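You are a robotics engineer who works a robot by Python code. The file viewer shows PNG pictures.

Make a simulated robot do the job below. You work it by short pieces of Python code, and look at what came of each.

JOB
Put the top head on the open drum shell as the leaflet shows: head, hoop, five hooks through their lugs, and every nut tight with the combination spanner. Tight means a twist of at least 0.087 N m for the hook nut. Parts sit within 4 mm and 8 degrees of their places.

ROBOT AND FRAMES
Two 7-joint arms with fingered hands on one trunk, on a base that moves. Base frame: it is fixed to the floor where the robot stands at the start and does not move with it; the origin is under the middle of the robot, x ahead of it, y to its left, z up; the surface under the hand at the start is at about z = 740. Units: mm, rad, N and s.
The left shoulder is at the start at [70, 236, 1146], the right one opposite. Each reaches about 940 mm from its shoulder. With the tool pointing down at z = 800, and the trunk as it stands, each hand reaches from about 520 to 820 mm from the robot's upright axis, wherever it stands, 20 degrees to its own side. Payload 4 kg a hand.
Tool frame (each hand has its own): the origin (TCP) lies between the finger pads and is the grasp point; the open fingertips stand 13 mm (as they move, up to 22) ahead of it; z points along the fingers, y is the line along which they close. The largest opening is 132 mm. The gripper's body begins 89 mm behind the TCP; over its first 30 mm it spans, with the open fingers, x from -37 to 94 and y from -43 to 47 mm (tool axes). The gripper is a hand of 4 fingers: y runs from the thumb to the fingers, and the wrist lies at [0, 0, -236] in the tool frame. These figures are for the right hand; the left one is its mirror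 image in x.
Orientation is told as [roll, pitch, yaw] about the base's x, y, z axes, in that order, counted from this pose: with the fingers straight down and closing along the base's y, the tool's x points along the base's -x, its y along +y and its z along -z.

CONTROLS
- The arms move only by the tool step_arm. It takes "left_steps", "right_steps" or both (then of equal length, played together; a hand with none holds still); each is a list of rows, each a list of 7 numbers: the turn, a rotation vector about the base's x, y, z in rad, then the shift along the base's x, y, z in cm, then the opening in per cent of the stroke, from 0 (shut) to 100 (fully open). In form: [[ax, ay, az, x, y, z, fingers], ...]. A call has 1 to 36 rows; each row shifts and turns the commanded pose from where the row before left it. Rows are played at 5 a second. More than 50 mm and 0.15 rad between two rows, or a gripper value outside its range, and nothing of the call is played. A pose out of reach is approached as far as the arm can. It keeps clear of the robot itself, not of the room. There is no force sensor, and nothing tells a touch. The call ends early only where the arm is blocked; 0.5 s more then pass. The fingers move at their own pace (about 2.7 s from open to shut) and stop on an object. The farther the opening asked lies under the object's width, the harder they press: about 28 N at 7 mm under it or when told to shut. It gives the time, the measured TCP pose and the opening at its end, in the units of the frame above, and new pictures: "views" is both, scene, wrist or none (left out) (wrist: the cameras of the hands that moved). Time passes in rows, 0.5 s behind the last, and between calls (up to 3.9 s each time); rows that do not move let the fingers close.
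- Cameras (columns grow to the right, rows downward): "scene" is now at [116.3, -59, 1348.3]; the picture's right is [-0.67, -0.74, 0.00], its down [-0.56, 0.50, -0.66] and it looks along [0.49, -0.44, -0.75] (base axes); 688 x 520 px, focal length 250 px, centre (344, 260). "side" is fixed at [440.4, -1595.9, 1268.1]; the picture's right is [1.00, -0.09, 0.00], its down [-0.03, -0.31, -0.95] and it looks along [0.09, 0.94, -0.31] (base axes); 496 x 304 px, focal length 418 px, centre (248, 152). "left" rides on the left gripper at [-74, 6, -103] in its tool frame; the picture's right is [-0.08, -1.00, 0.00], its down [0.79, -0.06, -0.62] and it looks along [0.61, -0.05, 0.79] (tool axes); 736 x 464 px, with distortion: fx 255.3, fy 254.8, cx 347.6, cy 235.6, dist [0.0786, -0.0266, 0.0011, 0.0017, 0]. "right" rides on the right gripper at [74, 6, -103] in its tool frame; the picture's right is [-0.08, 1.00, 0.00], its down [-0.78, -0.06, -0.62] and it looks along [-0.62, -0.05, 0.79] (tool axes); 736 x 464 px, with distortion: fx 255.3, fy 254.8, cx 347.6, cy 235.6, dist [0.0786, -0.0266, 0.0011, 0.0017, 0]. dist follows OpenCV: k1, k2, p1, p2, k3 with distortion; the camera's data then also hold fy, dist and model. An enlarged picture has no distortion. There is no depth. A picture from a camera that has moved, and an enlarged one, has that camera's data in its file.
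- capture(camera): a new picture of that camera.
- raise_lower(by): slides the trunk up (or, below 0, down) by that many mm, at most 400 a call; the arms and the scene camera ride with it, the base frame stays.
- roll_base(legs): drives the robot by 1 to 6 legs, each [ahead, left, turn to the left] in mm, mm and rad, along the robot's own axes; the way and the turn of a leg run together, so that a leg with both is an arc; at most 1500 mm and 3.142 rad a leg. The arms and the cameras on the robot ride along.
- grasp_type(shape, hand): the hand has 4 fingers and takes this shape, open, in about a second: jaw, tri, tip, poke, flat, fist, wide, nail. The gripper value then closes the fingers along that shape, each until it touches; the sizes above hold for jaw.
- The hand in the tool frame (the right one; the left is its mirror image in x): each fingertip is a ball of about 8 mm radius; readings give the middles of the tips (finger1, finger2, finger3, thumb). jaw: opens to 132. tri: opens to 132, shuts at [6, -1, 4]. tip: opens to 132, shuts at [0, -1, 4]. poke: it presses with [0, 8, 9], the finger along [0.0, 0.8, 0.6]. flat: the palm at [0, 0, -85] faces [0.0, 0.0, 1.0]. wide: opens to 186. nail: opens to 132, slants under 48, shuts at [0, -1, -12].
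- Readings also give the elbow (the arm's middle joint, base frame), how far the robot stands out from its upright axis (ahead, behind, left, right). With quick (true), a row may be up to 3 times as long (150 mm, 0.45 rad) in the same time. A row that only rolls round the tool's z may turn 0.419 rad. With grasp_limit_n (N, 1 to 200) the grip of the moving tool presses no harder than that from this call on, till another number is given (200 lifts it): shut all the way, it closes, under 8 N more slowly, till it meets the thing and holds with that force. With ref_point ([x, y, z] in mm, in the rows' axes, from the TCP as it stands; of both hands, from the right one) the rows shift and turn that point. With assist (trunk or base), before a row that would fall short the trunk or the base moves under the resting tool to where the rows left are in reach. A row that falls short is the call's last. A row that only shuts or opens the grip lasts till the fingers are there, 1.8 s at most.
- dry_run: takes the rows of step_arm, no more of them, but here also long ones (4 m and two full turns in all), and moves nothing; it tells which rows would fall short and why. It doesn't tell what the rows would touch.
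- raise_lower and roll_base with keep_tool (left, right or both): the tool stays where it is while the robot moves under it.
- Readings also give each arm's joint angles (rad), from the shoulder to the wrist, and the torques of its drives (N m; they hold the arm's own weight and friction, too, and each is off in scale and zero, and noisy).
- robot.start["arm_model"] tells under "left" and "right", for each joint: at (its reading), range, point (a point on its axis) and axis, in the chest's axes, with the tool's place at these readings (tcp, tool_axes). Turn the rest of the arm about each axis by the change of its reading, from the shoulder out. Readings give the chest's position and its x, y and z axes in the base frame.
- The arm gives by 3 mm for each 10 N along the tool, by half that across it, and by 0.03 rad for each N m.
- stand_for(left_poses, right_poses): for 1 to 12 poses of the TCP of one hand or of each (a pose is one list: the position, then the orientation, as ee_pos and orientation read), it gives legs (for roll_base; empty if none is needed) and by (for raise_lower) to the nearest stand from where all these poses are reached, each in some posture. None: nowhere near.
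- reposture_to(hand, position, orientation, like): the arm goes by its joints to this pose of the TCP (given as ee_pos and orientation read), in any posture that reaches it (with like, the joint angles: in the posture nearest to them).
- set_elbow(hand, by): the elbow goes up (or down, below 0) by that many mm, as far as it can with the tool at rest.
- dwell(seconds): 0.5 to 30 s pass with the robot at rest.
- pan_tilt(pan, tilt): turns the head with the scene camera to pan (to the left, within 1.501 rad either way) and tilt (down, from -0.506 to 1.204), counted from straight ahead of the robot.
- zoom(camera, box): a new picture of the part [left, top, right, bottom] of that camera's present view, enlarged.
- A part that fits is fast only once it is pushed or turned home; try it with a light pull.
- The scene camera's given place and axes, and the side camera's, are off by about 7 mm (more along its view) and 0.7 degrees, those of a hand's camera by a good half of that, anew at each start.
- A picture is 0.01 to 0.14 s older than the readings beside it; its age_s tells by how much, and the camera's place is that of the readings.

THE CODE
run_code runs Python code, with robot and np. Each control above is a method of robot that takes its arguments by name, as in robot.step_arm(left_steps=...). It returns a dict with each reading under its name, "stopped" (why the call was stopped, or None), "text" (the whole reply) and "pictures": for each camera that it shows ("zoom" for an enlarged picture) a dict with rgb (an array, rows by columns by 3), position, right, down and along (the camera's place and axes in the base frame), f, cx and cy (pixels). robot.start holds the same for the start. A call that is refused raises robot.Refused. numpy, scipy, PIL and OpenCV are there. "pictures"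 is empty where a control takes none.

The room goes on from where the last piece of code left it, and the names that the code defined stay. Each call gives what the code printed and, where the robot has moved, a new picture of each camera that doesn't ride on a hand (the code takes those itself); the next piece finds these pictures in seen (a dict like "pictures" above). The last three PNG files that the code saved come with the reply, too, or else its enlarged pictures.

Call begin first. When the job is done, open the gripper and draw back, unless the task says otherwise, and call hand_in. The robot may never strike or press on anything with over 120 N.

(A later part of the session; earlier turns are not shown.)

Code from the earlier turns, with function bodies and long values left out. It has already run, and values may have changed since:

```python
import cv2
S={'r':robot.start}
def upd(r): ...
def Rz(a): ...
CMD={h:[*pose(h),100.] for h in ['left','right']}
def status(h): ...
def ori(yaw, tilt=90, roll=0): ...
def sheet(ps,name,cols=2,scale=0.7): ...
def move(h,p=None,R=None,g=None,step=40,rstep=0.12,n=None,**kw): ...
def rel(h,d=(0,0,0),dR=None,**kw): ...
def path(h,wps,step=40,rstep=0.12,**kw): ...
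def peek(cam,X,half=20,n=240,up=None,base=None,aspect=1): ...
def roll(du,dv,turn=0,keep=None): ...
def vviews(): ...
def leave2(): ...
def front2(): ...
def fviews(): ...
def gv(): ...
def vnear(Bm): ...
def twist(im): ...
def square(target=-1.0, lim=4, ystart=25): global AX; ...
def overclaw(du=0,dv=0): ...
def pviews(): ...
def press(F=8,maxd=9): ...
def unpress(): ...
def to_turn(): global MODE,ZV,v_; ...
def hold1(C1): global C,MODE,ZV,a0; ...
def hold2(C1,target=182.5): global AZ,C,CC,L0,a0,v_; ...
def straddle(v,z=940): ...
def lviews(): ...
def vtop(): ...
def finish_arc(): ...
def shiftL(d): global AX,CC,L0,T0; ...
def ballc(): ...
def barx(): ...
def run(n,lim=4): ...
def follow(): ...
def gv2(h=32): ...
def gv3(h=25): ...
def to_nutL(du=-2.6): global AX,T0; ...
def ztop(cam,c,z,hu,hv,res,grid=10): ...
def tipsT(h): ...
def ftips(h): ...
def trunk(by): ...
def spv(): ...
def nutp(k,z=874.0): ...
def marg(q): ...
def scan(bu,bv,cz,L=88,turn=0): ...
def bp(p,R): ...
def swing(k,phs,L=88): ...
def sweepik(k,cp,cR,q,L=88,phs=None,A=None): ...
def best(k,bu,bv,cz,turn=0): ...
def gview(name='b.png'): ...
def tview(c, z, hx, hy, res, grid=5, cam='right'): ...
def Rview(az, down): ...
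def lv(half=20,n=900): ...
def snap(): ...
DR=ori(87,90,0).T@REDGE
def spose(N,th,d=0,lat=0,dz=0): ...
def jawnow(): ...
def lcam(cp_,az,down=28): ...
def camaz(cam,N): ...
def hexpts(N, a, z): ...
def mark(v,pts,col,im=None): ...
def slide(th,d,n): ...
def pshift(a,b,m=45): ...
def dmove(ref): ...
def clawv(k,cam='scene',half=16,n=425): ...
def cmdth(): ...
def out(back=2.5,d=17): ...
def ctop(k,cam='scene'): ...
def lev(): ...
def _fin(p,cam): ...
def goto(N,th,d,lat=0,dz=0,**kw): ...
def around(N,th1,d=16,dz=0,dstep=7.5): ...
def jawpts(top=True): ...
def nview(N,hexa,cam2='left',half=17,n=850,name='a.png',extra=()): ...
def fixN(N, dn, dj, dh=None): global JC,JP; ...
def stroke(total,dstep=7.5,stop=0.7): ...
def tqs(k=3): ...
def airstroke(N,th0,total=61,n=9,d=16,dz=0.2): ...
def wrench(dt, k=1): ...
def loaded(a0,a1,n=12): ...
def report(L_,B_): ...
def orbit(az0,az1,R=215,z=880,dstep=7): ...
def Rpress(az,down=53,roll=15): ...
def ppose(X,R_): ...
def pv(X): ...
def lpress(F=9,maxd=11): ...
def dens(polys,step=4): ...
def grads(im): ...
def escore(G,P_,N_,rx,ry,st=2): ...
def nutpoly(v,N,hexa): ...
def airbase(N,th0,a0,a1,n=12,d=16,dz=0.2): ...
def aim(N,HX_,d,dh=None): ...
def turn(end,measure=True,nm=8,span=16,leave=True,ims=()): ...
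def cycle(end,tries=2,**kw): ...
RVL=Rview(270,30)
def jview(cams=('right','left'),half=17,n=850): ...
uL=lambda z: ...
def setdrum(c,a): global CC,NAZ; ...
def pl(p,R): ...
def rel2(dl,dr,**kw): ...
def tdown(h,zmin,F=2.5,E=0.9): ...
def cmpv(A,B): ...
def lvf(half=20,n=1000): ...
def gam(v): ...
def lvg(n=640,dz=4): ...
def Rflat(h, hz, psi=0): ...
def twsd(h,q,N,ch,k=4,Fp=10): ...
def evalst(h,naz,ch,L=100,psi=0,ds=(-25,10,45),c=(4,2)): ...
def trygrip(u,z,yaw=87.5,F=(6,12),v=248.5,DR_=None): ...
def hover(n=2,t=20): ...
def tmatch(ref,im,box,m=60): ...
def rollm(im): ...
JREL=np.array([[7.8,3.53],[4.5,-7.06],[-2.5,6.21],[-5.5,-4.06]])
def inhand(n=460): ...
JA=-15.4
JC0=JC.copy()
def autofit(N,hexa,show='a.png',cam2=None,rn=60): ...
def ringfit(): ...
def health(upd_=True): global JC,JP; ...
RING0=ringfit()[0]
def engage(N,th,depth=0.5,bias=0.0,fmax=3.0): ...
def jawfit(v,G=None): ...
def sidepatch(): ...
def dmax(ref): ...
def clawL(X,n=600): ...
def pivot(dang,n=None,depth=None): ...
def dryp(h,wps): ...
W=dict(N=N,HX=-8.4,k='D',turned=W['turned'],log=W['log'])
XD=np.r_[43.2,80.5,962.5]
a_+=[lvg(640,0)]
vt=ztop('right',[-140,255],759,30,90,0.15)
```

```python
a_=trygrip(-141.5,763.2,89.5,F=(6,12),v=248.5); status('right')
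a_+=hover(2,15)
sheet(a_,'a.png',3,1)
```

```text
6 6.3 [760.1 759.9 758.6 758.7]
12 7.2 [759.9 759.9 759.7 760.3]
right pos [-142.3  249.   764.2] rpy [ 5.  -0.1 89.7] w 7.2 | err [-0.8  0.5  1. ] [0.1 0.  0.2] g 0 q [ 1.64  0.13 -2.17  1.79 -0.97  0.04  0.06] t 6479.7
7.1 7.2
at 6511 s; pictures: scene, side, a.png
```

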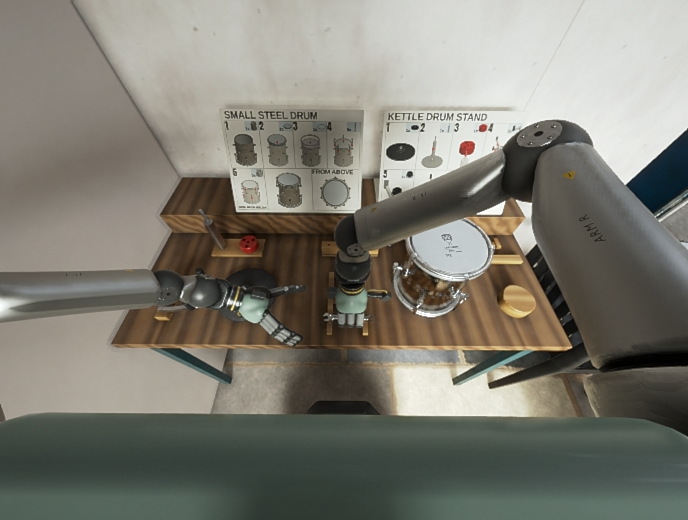

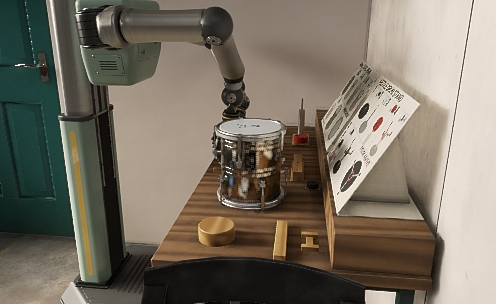

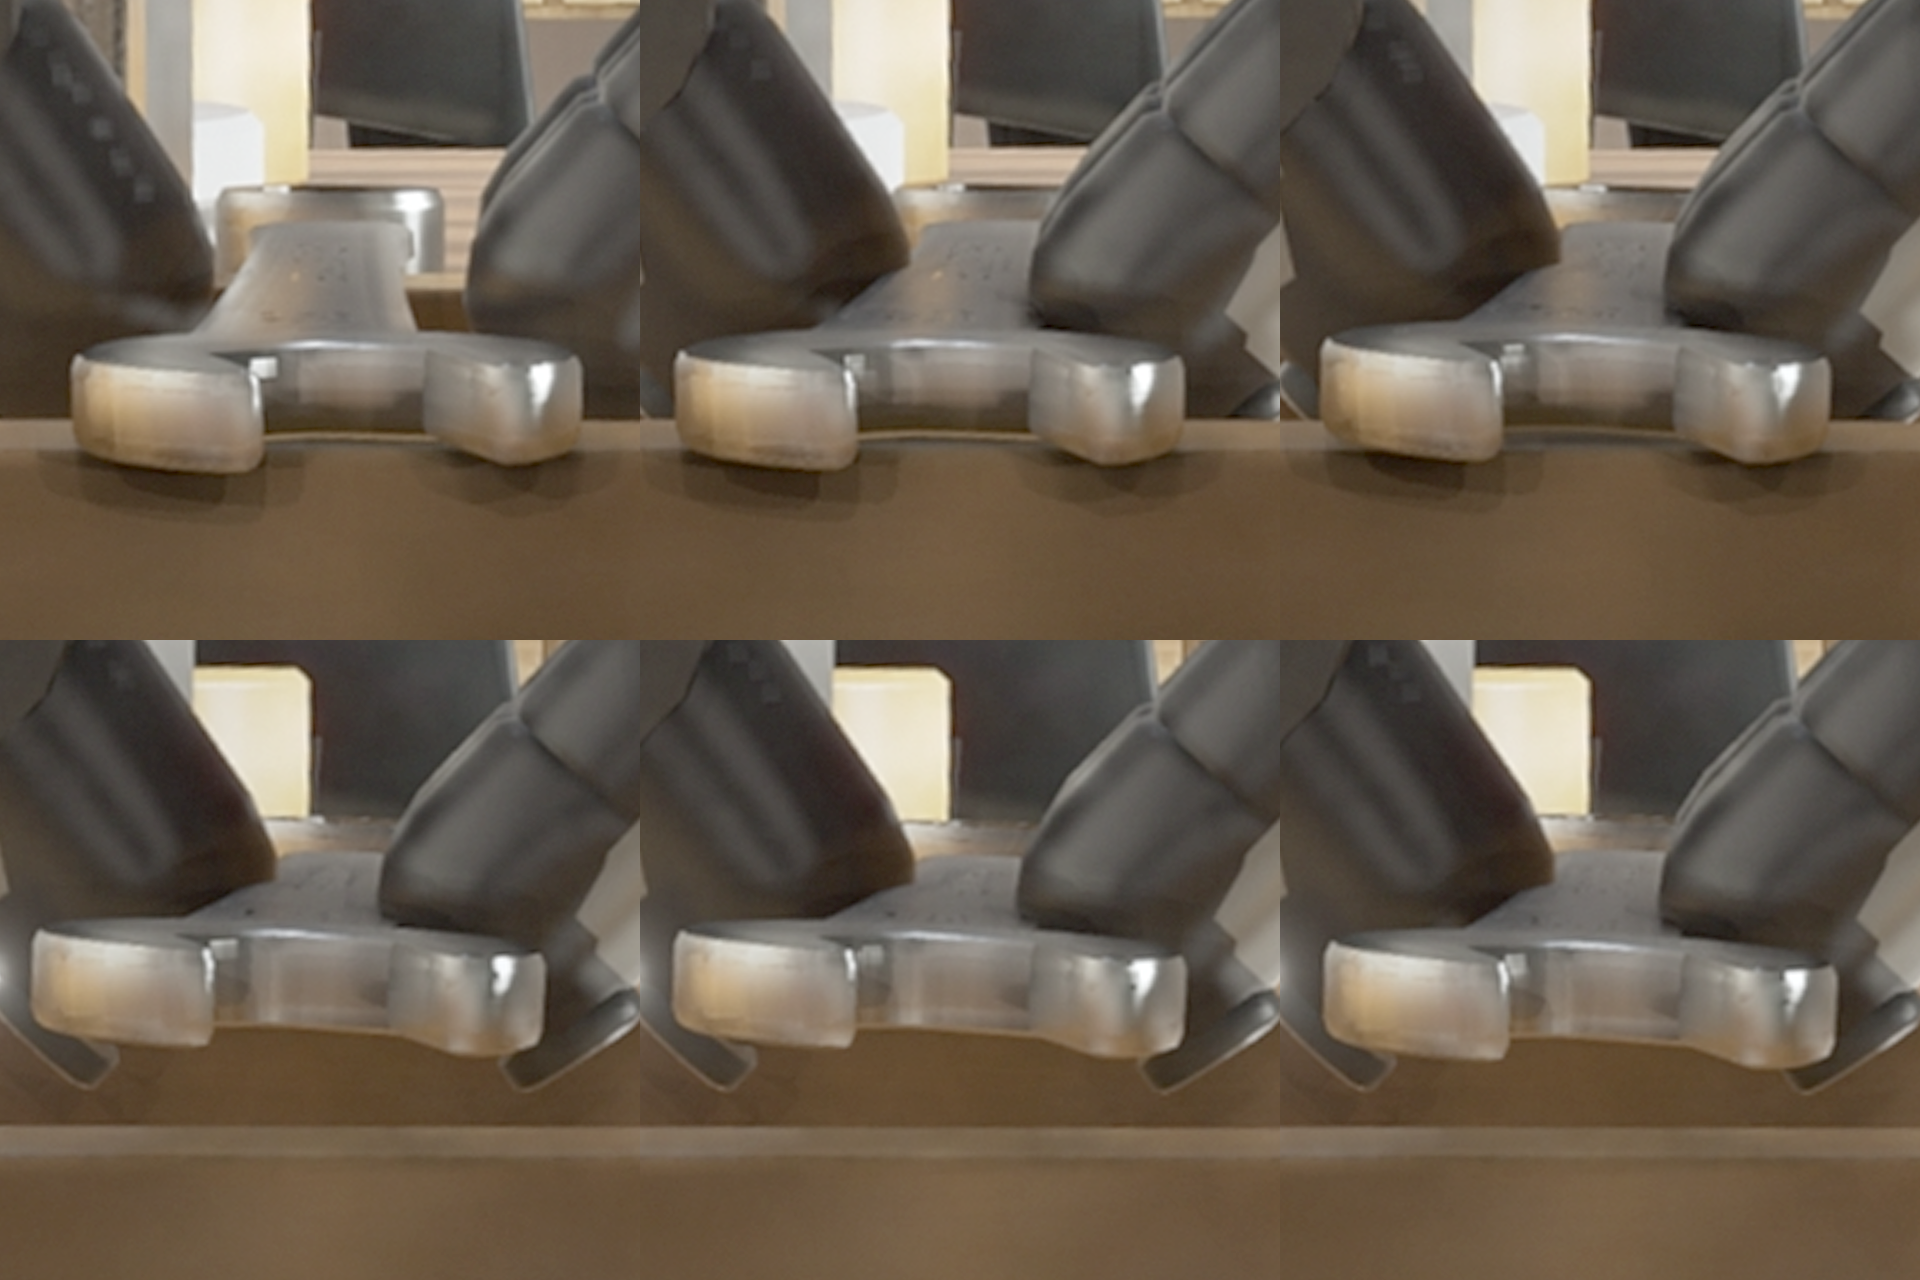

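```python
SAVE_DOWN=dict(JC0=JC0.copy(),JREL=JREL.copy(),JA=JA,RING0=RING0.copy())
JA=15.4; JREL=JREL*[1,-1]; JC=np.array([67.0,1.8,-5.0]); JP=JREL+JC[:2]
ref=a_[-1]; b_=[]
def drift(a,b):
    o=[]
    for x0,x1 in ((20,240),(370,590)):
        A=cv2.cvtColor(a[270:450,x0:x1],cv2.COLOR_RGB2GRAY).astype(np.float32); B=cv2.cvtColor(b[230:490,max(x0-20,0):x1+40],cv2.COLOR_RGB2GRAY).astype(np.float32)
        m_=cv2.matchTemplate(B,A,cv2.TM_CCOEFF_NORMED); _,s_,_,l_=cv2.minMaxLoc(m_); o.append((l_[0]-20,l_[1]-40,round(s_,2)))
    return o
for i in range(4):
    upd(robot.dwell(seconds=25)); im=lvg(640,4); b_.append(im); print(S['r']['right_grip_width'],drift(ref,im))
p_,yw=lev(); v=peek('right',p_+Rz(yw)@JC+[0,0,2],17,850); im=mark(v,jawpts(),(255,0,255))
sheet(b_+[cv2.resize(im,(640,640))],'a.png',3,1)
```

```text
6.3 [(-20, 0, 0.89), (-20, 7, 0.84)]
5.5 [(-10, -40, 0.5), (-20, 40, 0.2)]
5.5 [(-20, -40, 0.54), (-20, 40, 0.18)]
4.9 [(-20, -40, 0.56), (-20, 40, 0.17)]
at 6611 s; pictures: scene, side, a.png
```

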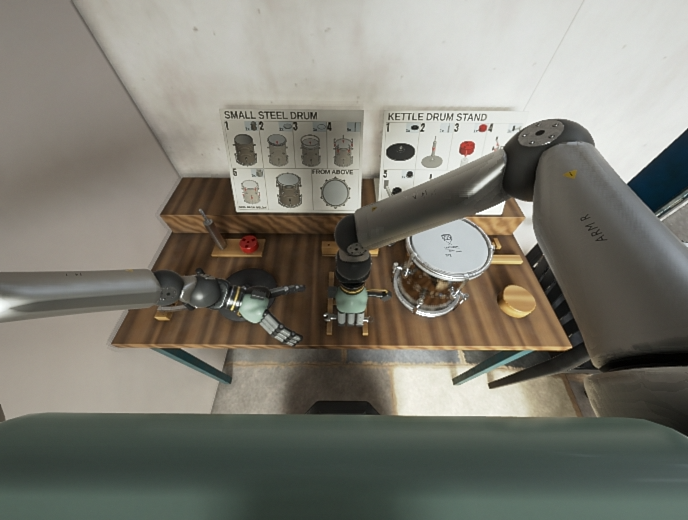

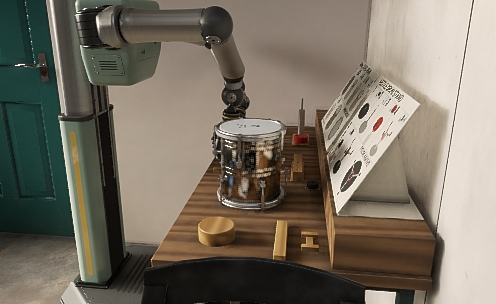

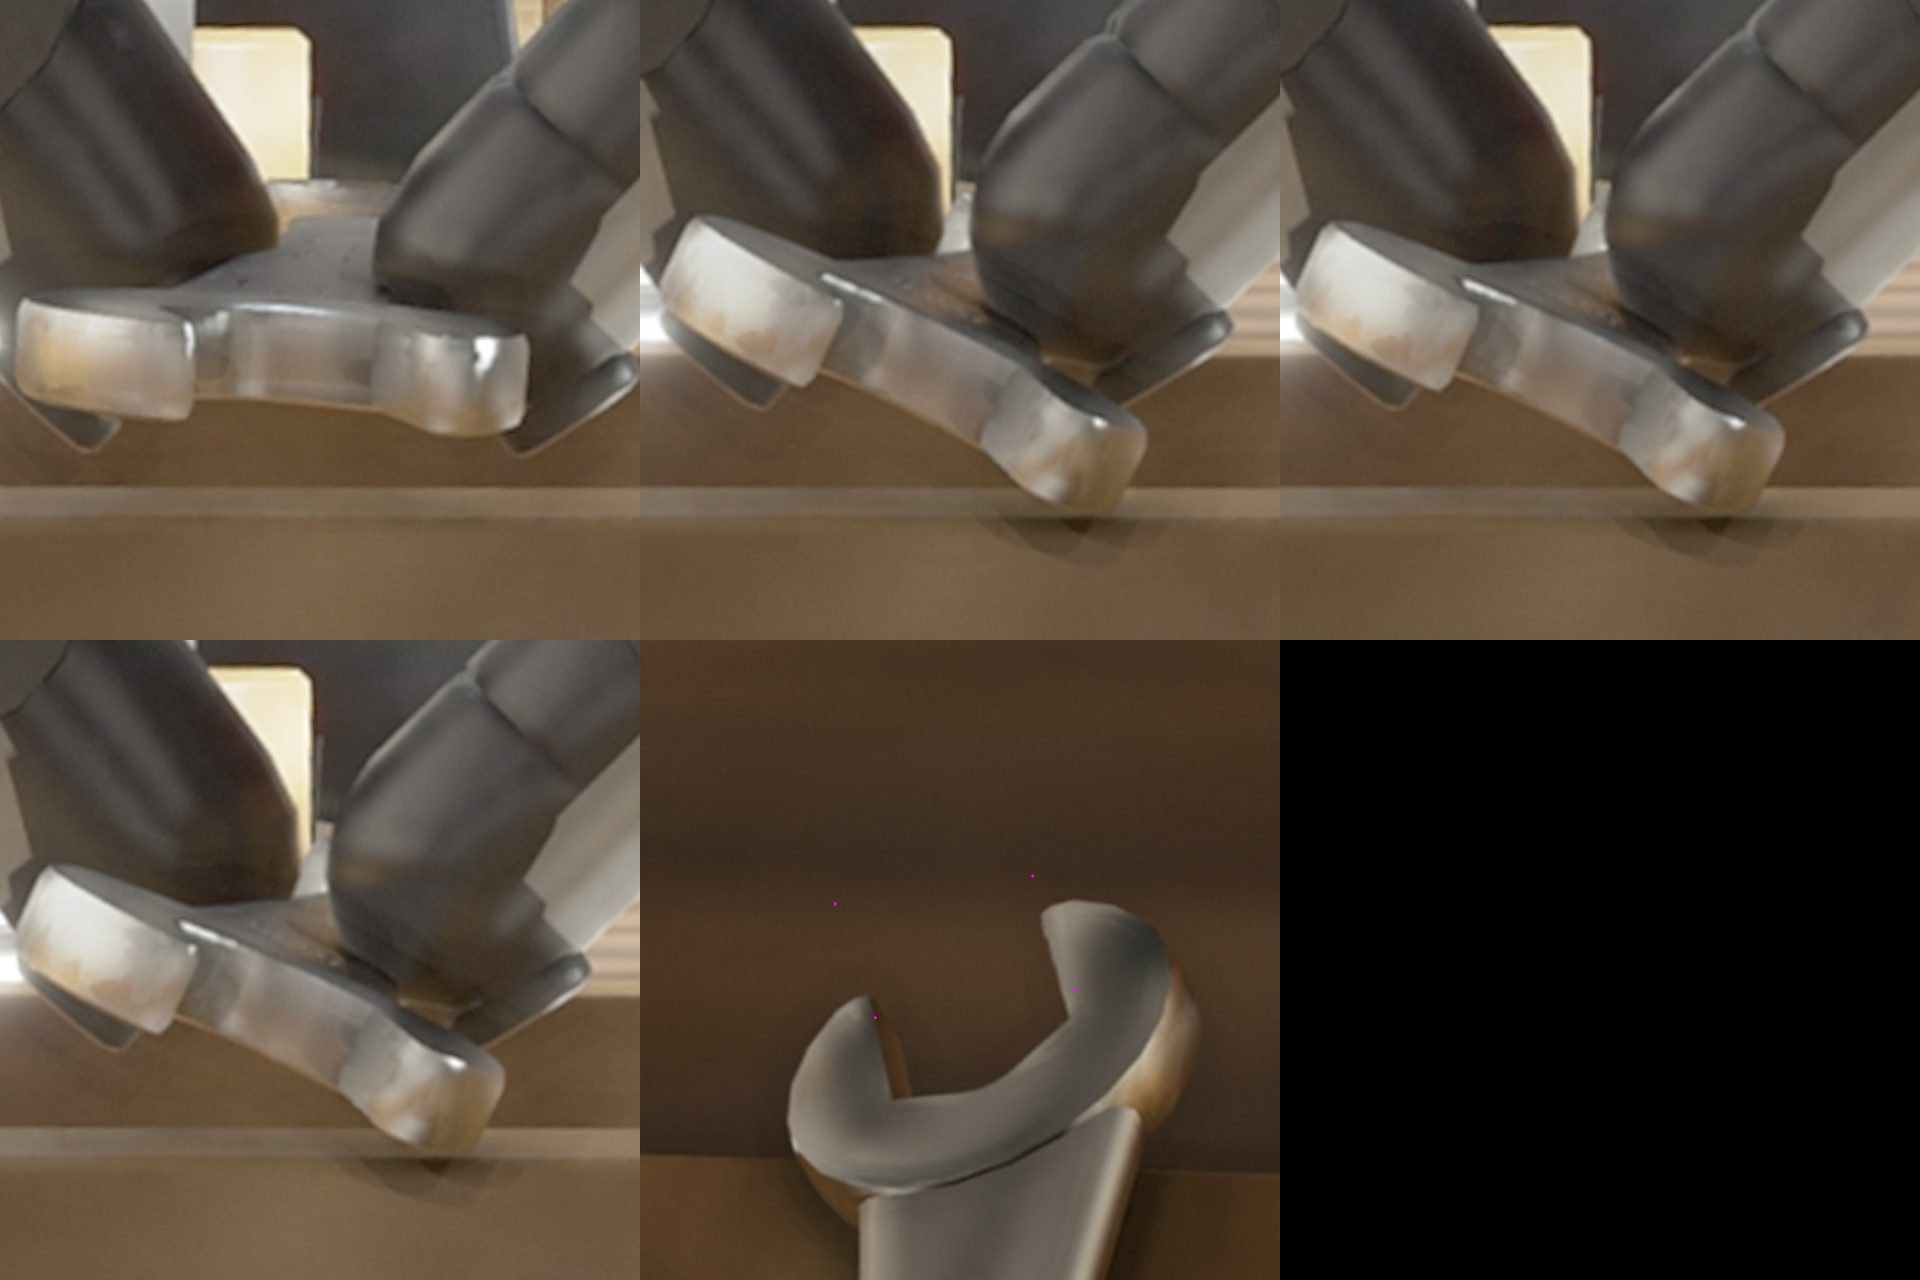

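```python
def letgo(z=764.5):
    p_=CMD['right'][0].copy(); p_[2]=z; move('right',p_,n=3,q=True); move('right',g=12,n=4,q=True); upd(robot.dwell(seconds=0.5))
def rollof(im):
    return im
def test(ts=(10,25,25,25,25)):
    rel('right',[0,0,4],n=3,q=True); ref=lvg(640,4); o=[ref]; T_=0
    for t_ in ts:
        upd(robot.dwell(seconds=t_)); T_+=t_; im=lvg(640,4); d_=drift(ref,im); print(T_,S['r']['right_grip_width'],d_)
        if d_[1][2]<0.7 or abs(d_[0][1]-d_[1][1])>14: break
    return o+[im]
letgo(); a0=lvg(640,0)
a_=trygrip(-141.5,762.2,89.5,F=(6,12),v=248.5); status('right')
a_+=test()
sheet([a0]+a_,'a.png',3,1)
```

```text
6 7.4 [757.2 759.  758.1 759.3]
12 7.0 [759.3 759.  758.8 758.8]
right pos [-143.1  248.   762.8] rpy [ 5.   0.  89.8] w 7.0 | err [-1.6 -0.5  0.6] [0.  0.  0.3] g 0 q [ 1.64  0.13 -2.17  1.79 -0.97  0.03  0.06] t 6618.9
10 6.9 [(4, 11, 0.97), (4, 5, 0.96)]
35 6.7 [(-17, 4, 0.98), (-16, 2, 0.98)]
60 6.5 [(13, 18, 0.96), (13, 19, 0.94)]
85 6.2 [(15, 27, 0.95), (14, 26, 0.91)]
110 6.8 [(13, 31, 0.93), (12, 23, 0.9)]
at 6730 s; pictures: scene, side, a.png
```

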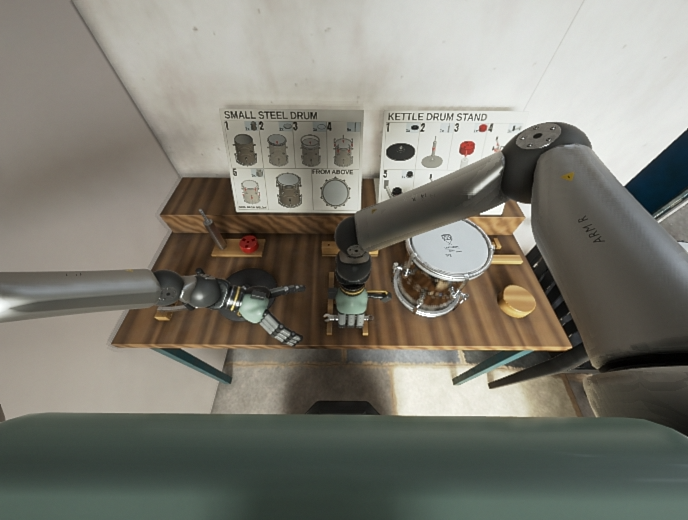

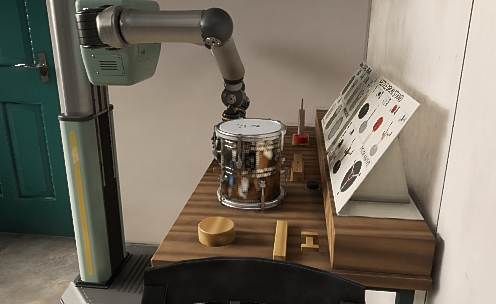

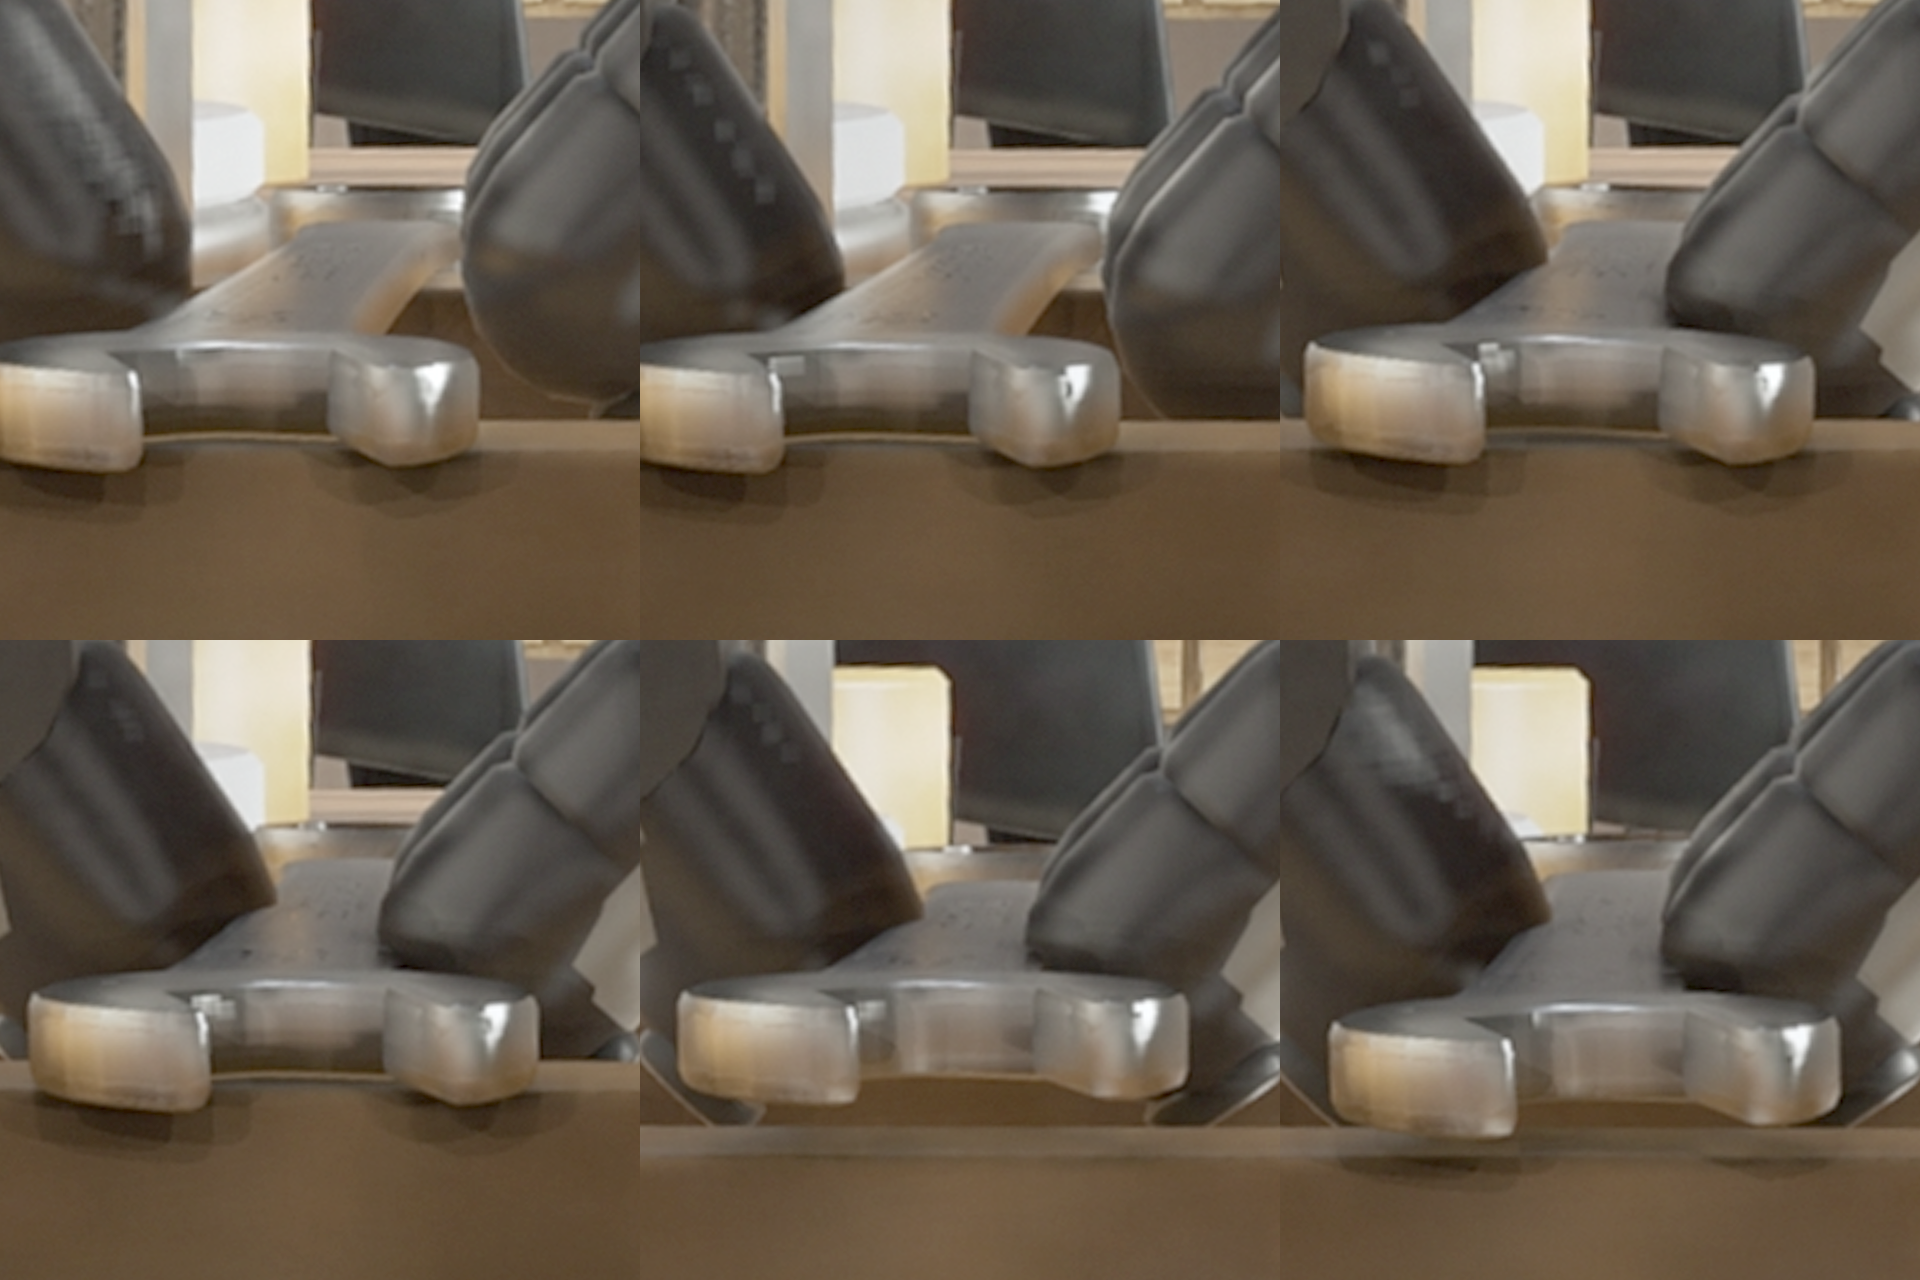

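```python
rel('right',[0,0,6],n=2,q=True)
def showjaw():
    p_,yw=lev(); v=peek('right',p_+Rz(yw)@JC+[0,0,2],17,850); dj,sj,mj,P_,rl=jawfit(v); im=mark(v,jawpts(),(0,255,0))
    for p in (P_+dj)[::3]: cv2.circle(im,(int(p[0]),int(p[1])),1,(255,0,255),-1)
    print(dj,round(sj,2),round(mj,2),'roll',round(rl,1)); return im,v
print(ringfit())
im,v=showjaw(); sheet([im,gam(v)],'a.png',2,1)
```

```text
(array([-55.456,  -0.337]), 128, 1.1533161186145189)
(8, 30) 1.25 0.25 roll -1.7
at 6731 s; pictures: scene, side, a.png
```

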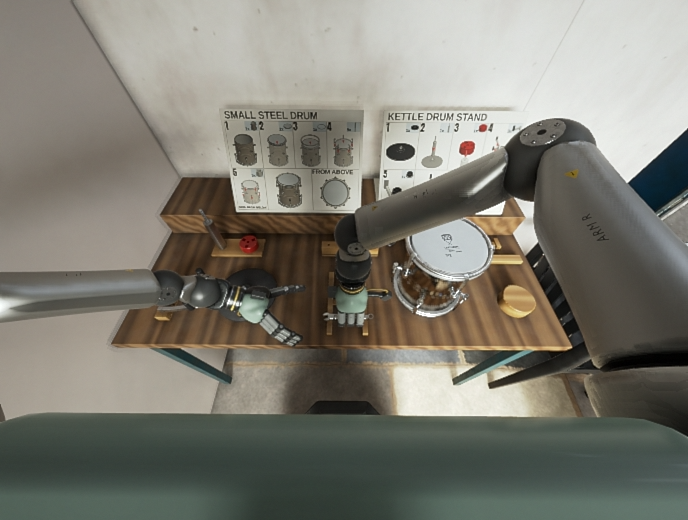

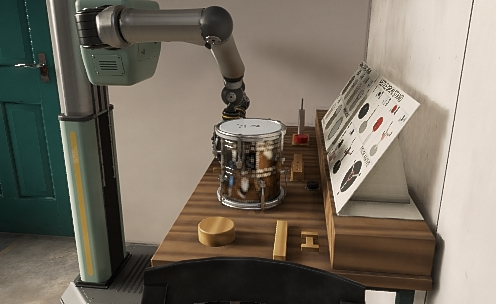

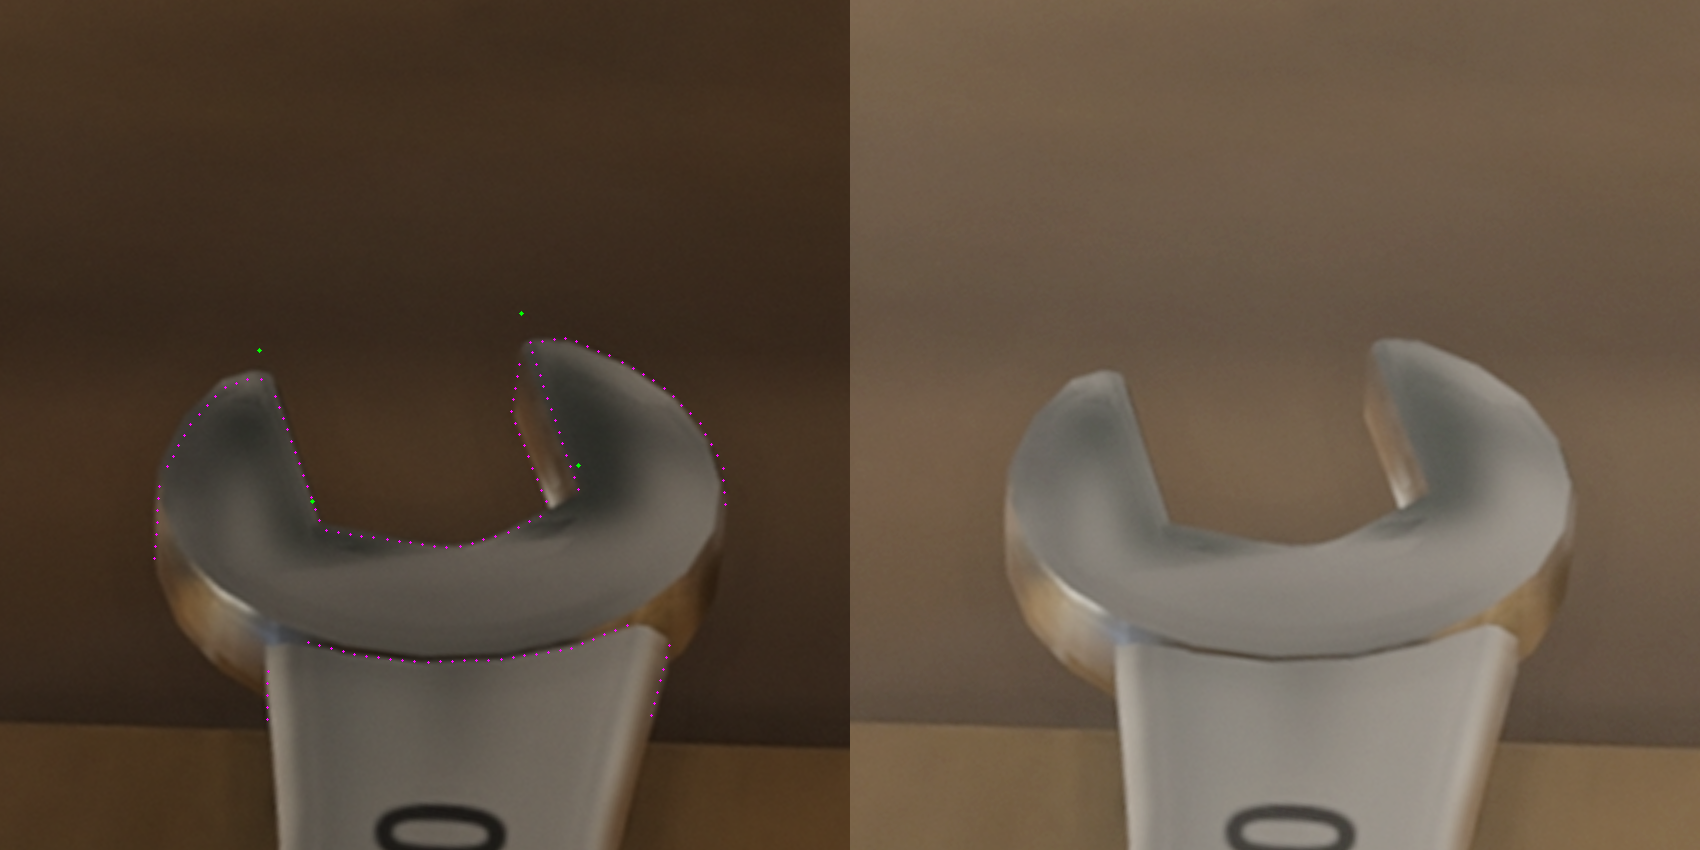

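```python
letgo(763.2); a0=lvg(640,0)
a_=trygrip(-141.5,762.3,89.5,F=(6,12),v=248.5); status('right'); TG=S['r']['time'] if 'time' in S['r'] else None
rel('right',[0,0,4],n=3,q=True); a_+=[lvg(640,4)]
JC=np.array([67.75,1.5,-5.0]); JP=JREL+JC[:2]
rel('right',[0,0,6],n=2,q=True); health(); print(TG)
sheet([a0]+a_,'a.png',3,1)
```

```text
6 4.9 [758.9 758.8 758.8 758.2]
12 5.4 [759.1 759.9 758.8 758.2]
right pos [-143.3  249.   763.5] rpy [ 5.   0.  89.8] w 5.4 | err [-1.8  0.5  1.2] [0.  0.  0.3] g 0 q [ 1.64  0.13 -2.16  1.78 -0.98  0.03  0.05] t 6739.1
GRIP slip -0.7 (r 126 s 1.09) JC [67.   1.3 -5.7] roll -1.7 (s 0.86) w 5.4
None
at 6741 s; pictures: scene, side, a.png
```

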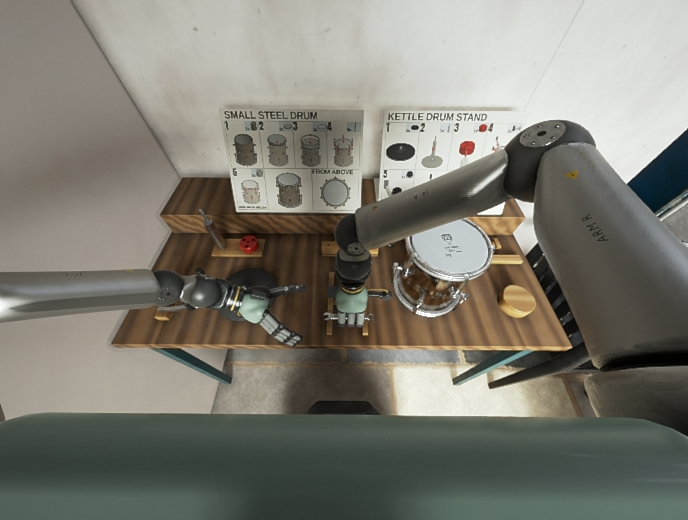

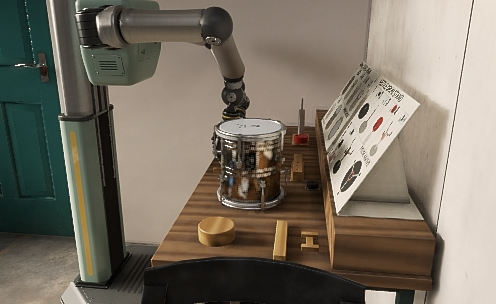

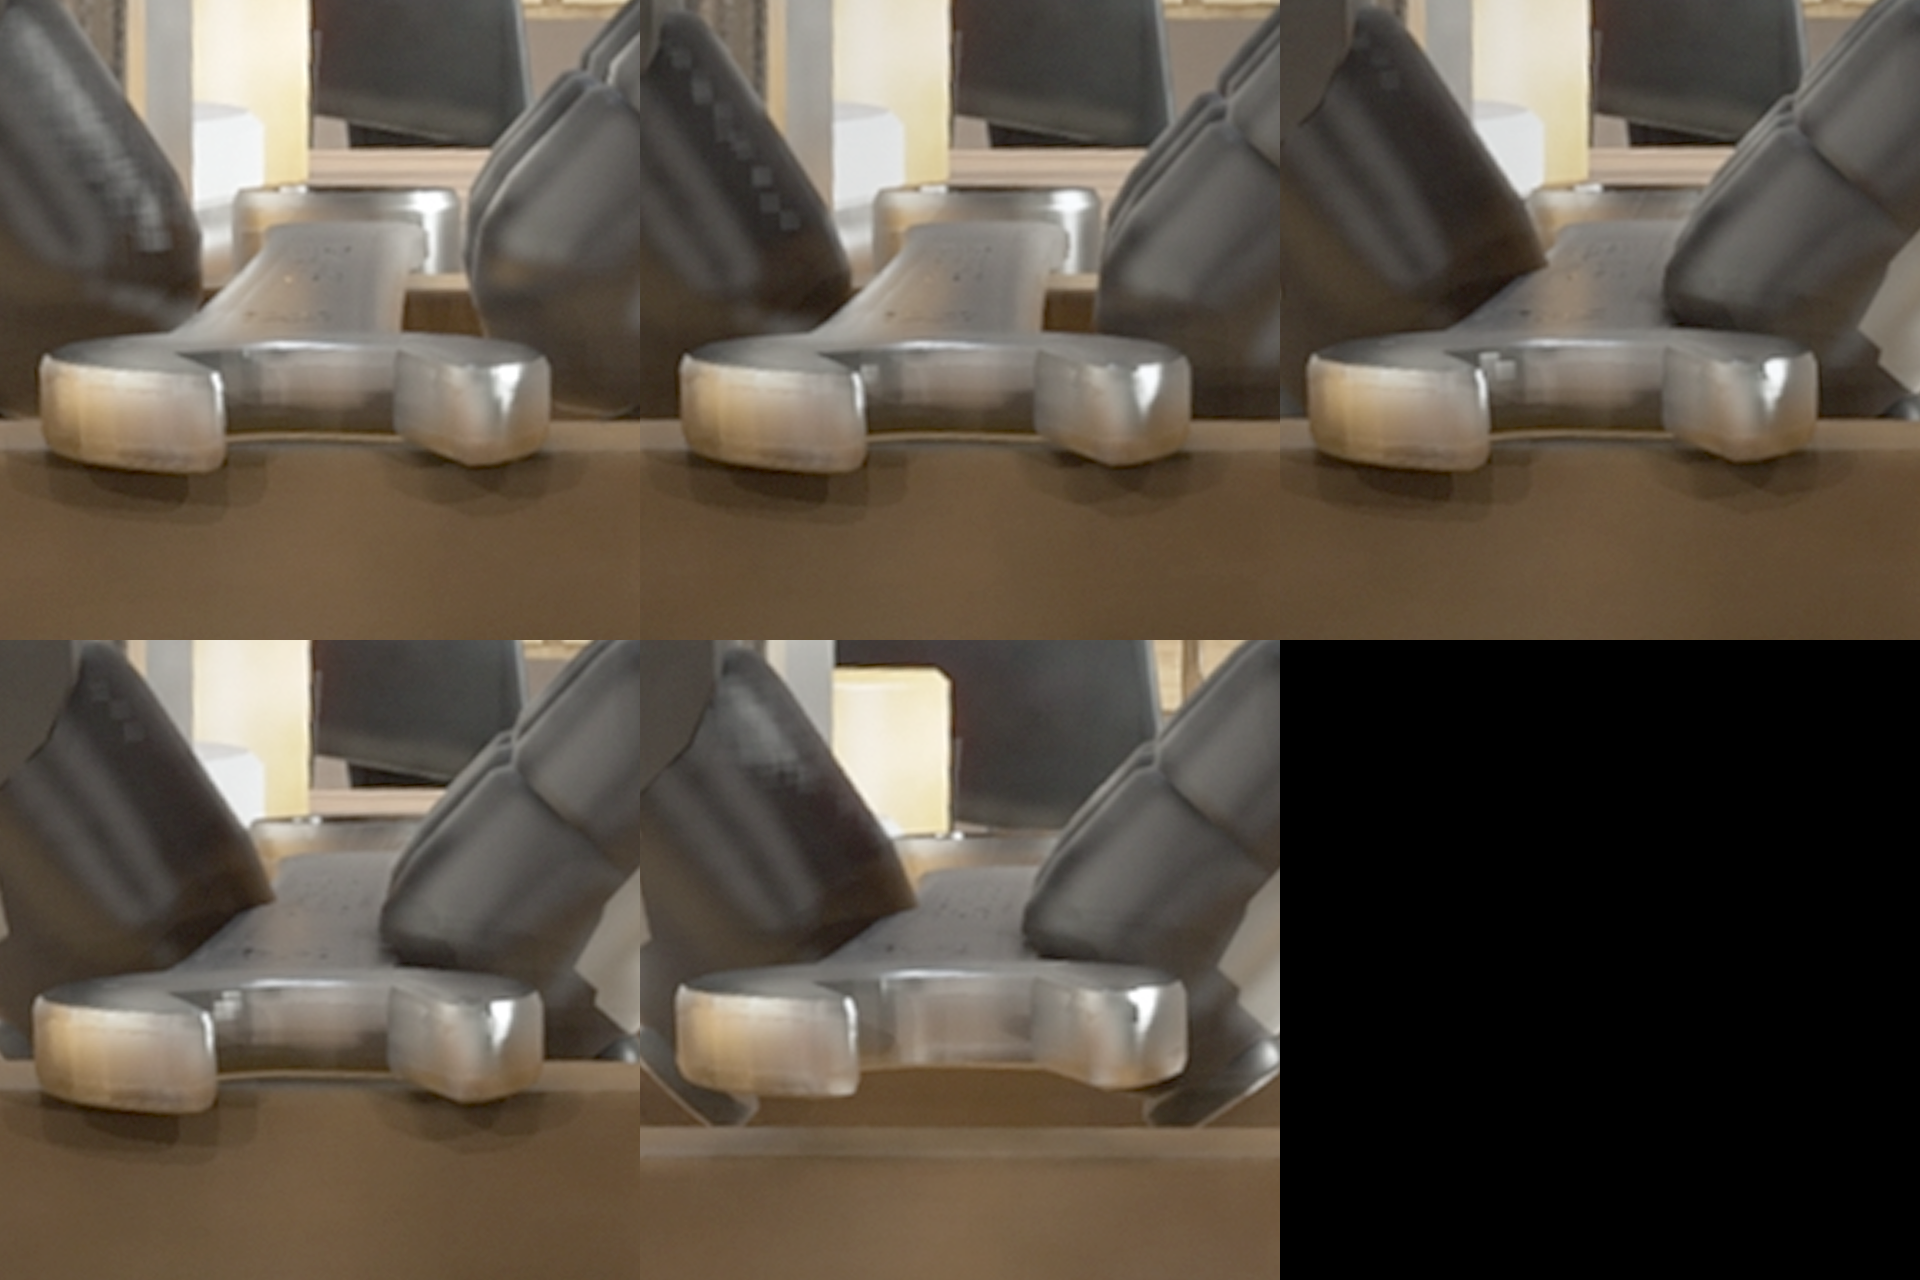

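```python
rel('right',[10,0,50],n=2,q=True); move('right',[-70,255,880],ori(100,90,0)@DR,q=True)
path('left',[([-143,440,880],RVL,None,None),([-100,580,1000],Rpress(-70),None,None)],q=True)
roll(35,-120,keep='right')
N=np.array([49.0,81.2,875.0])
path('right',[([20,255,880],ori(150,90,0)@DR,None,None),([100,205,880],ori(200,90,0)@DR,None,None),(*spose(N,231.6,28),None,None)],step=35)
move('left',[-30,290,1030],Rpress(-40))
health()
W=dict(N=N,HX=51.6,k='D',turned=W['turned'],log=W['log']); CAM2='left'
N_,f,ok=aim(N,W['HX'],19)
ims=nview(N_,W['HX'],cam2='left',n=600,name=None)
sheet([cv2.resize(f['im'],(600,600))]+ims,'a.png',3,1)
```

```text
base (array([-518.229,  147.712]), np.float64(0.20053522829578832))
left pos [-68.2 456.5 999.1] rpy [-10.9  35.6  91.2] w 131.7 | err [0. 0. 0.] [0. 0. 0.] g 100 q [ 1.89  1.54 -1.81  2.11 -1.09  0.42 -0.8 ] t 6748.7
right pos [-72.2 253.9 881.3] rpy [  4.9   0.1 100. ] w 5.3 | err [0. 0. 0.] [0. 0. 0.] g 0 q [ 1.82 -0.17 -2.01  1.49 -1.12  0.37 -0.08] t 6748.7
right pos [121.  144.4 879.2] rpy [   5.1   -0.2 -143.8] w 5.3 | err [ 1.3  0.6 -1.5] [-0.2  0.1  0. ] g 0 q [ 1.8  -0.15 -2.29  1.   -1.07  0.5  -2.56] t 6753.0
left pos [ -27.7  287.8 1030.5] rpy [-11.   35.5 121.3] w 131.7 | err [ 2.3 -2.2  0.5] [ 0.   0.  -0.1] g 100 q [ 1.94  1.08 -1.77  2.41 -1.01 -0.18  0.36] t 6755.1
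GRIP slip -1.1 (r 132 s 1.36) JC [66.6  1.  -5.6] roll -1.8 (s 0.67) w 5.3
fit jaw (2, 0) 0.99/0.31 roll -2.3 nut (60, -14) 0.77/0.35 da 6
dN [-2.4  1.2  0. ] dJ [ 0.  -0.1  0. ] JC [66.6  0.9 -5.6] -> jaw rel nut [-19.5   2.5   0. ]
jaw rel nut: along -19.5 lat 2.5 dz 0.0  jaw az 51.6 hex 51.6
at 6756 s; pictures: scene, side, a.png
```

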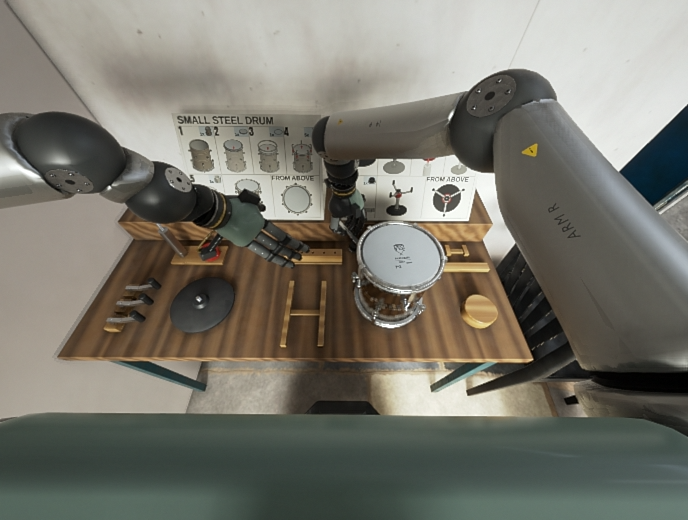

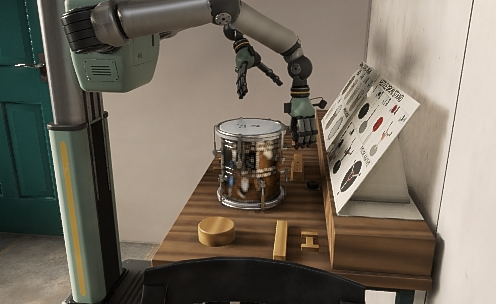

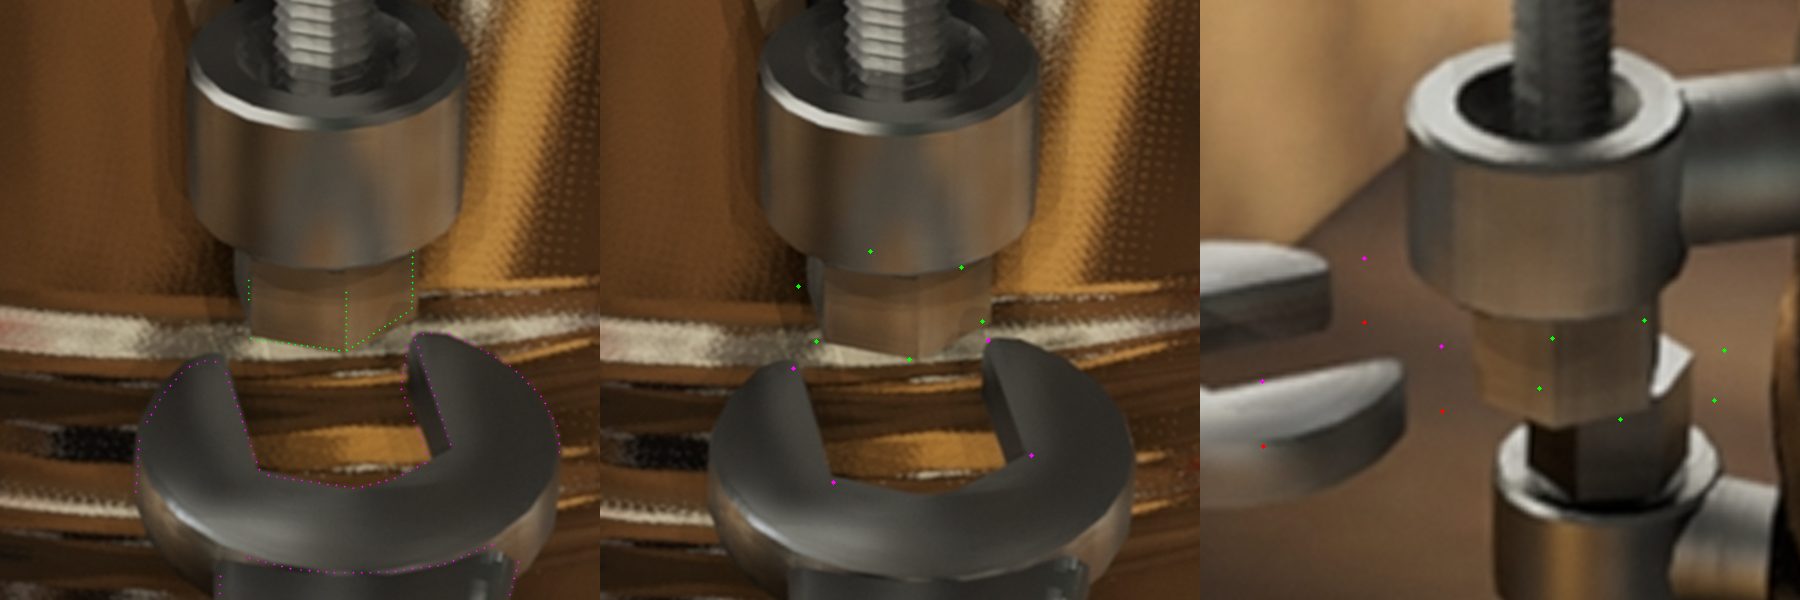

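```python
N_,f,ok=aim(N_,W['HX'],16,dh=1.0)
N_,f,ok=aim(N_,W['HX'],13); W['N']=N_; print(N_)
ims=nview(N_,W['HX'],cam2='left',n=600,name=None)
c0=peek('left',XD+[2,2,-6],18,600)['rgb']; s0=ctop('D')
sheet([cv2.resize(f['im'],(600,600)),ims[1],c0],'a.png',3,1)
```

```text
fit jaw (0, 2) 1.02/0.33 roll -1.7 nut (22, 0) 1.25/0.33 da 0
dN [0.4 1.5 0.9] dJ [-0.  -0.  -0.1] JC [66.6  0.9 -5.7] -> jaw rel nut [-14.6   0.6  -1. ]
fit jaw (-6, -8) 1.00/0.35 roll -1.8 nut (10, 2) 1.23/0.33 da 0
dN [-0.2  0.4  0. ] dJ [0.  0.2 0.4] JC [66.6  1.2 -5.3] -> jaw rel nut [-12.7   0.6   0.4]
[ 46.842  84.328 875.904]
jaw rel nut: along -12.7 lat 0.6 dz 0.4  jaw az 51.6 hex 51.6
at 6757 s; pictures: scene, side, a.png
```

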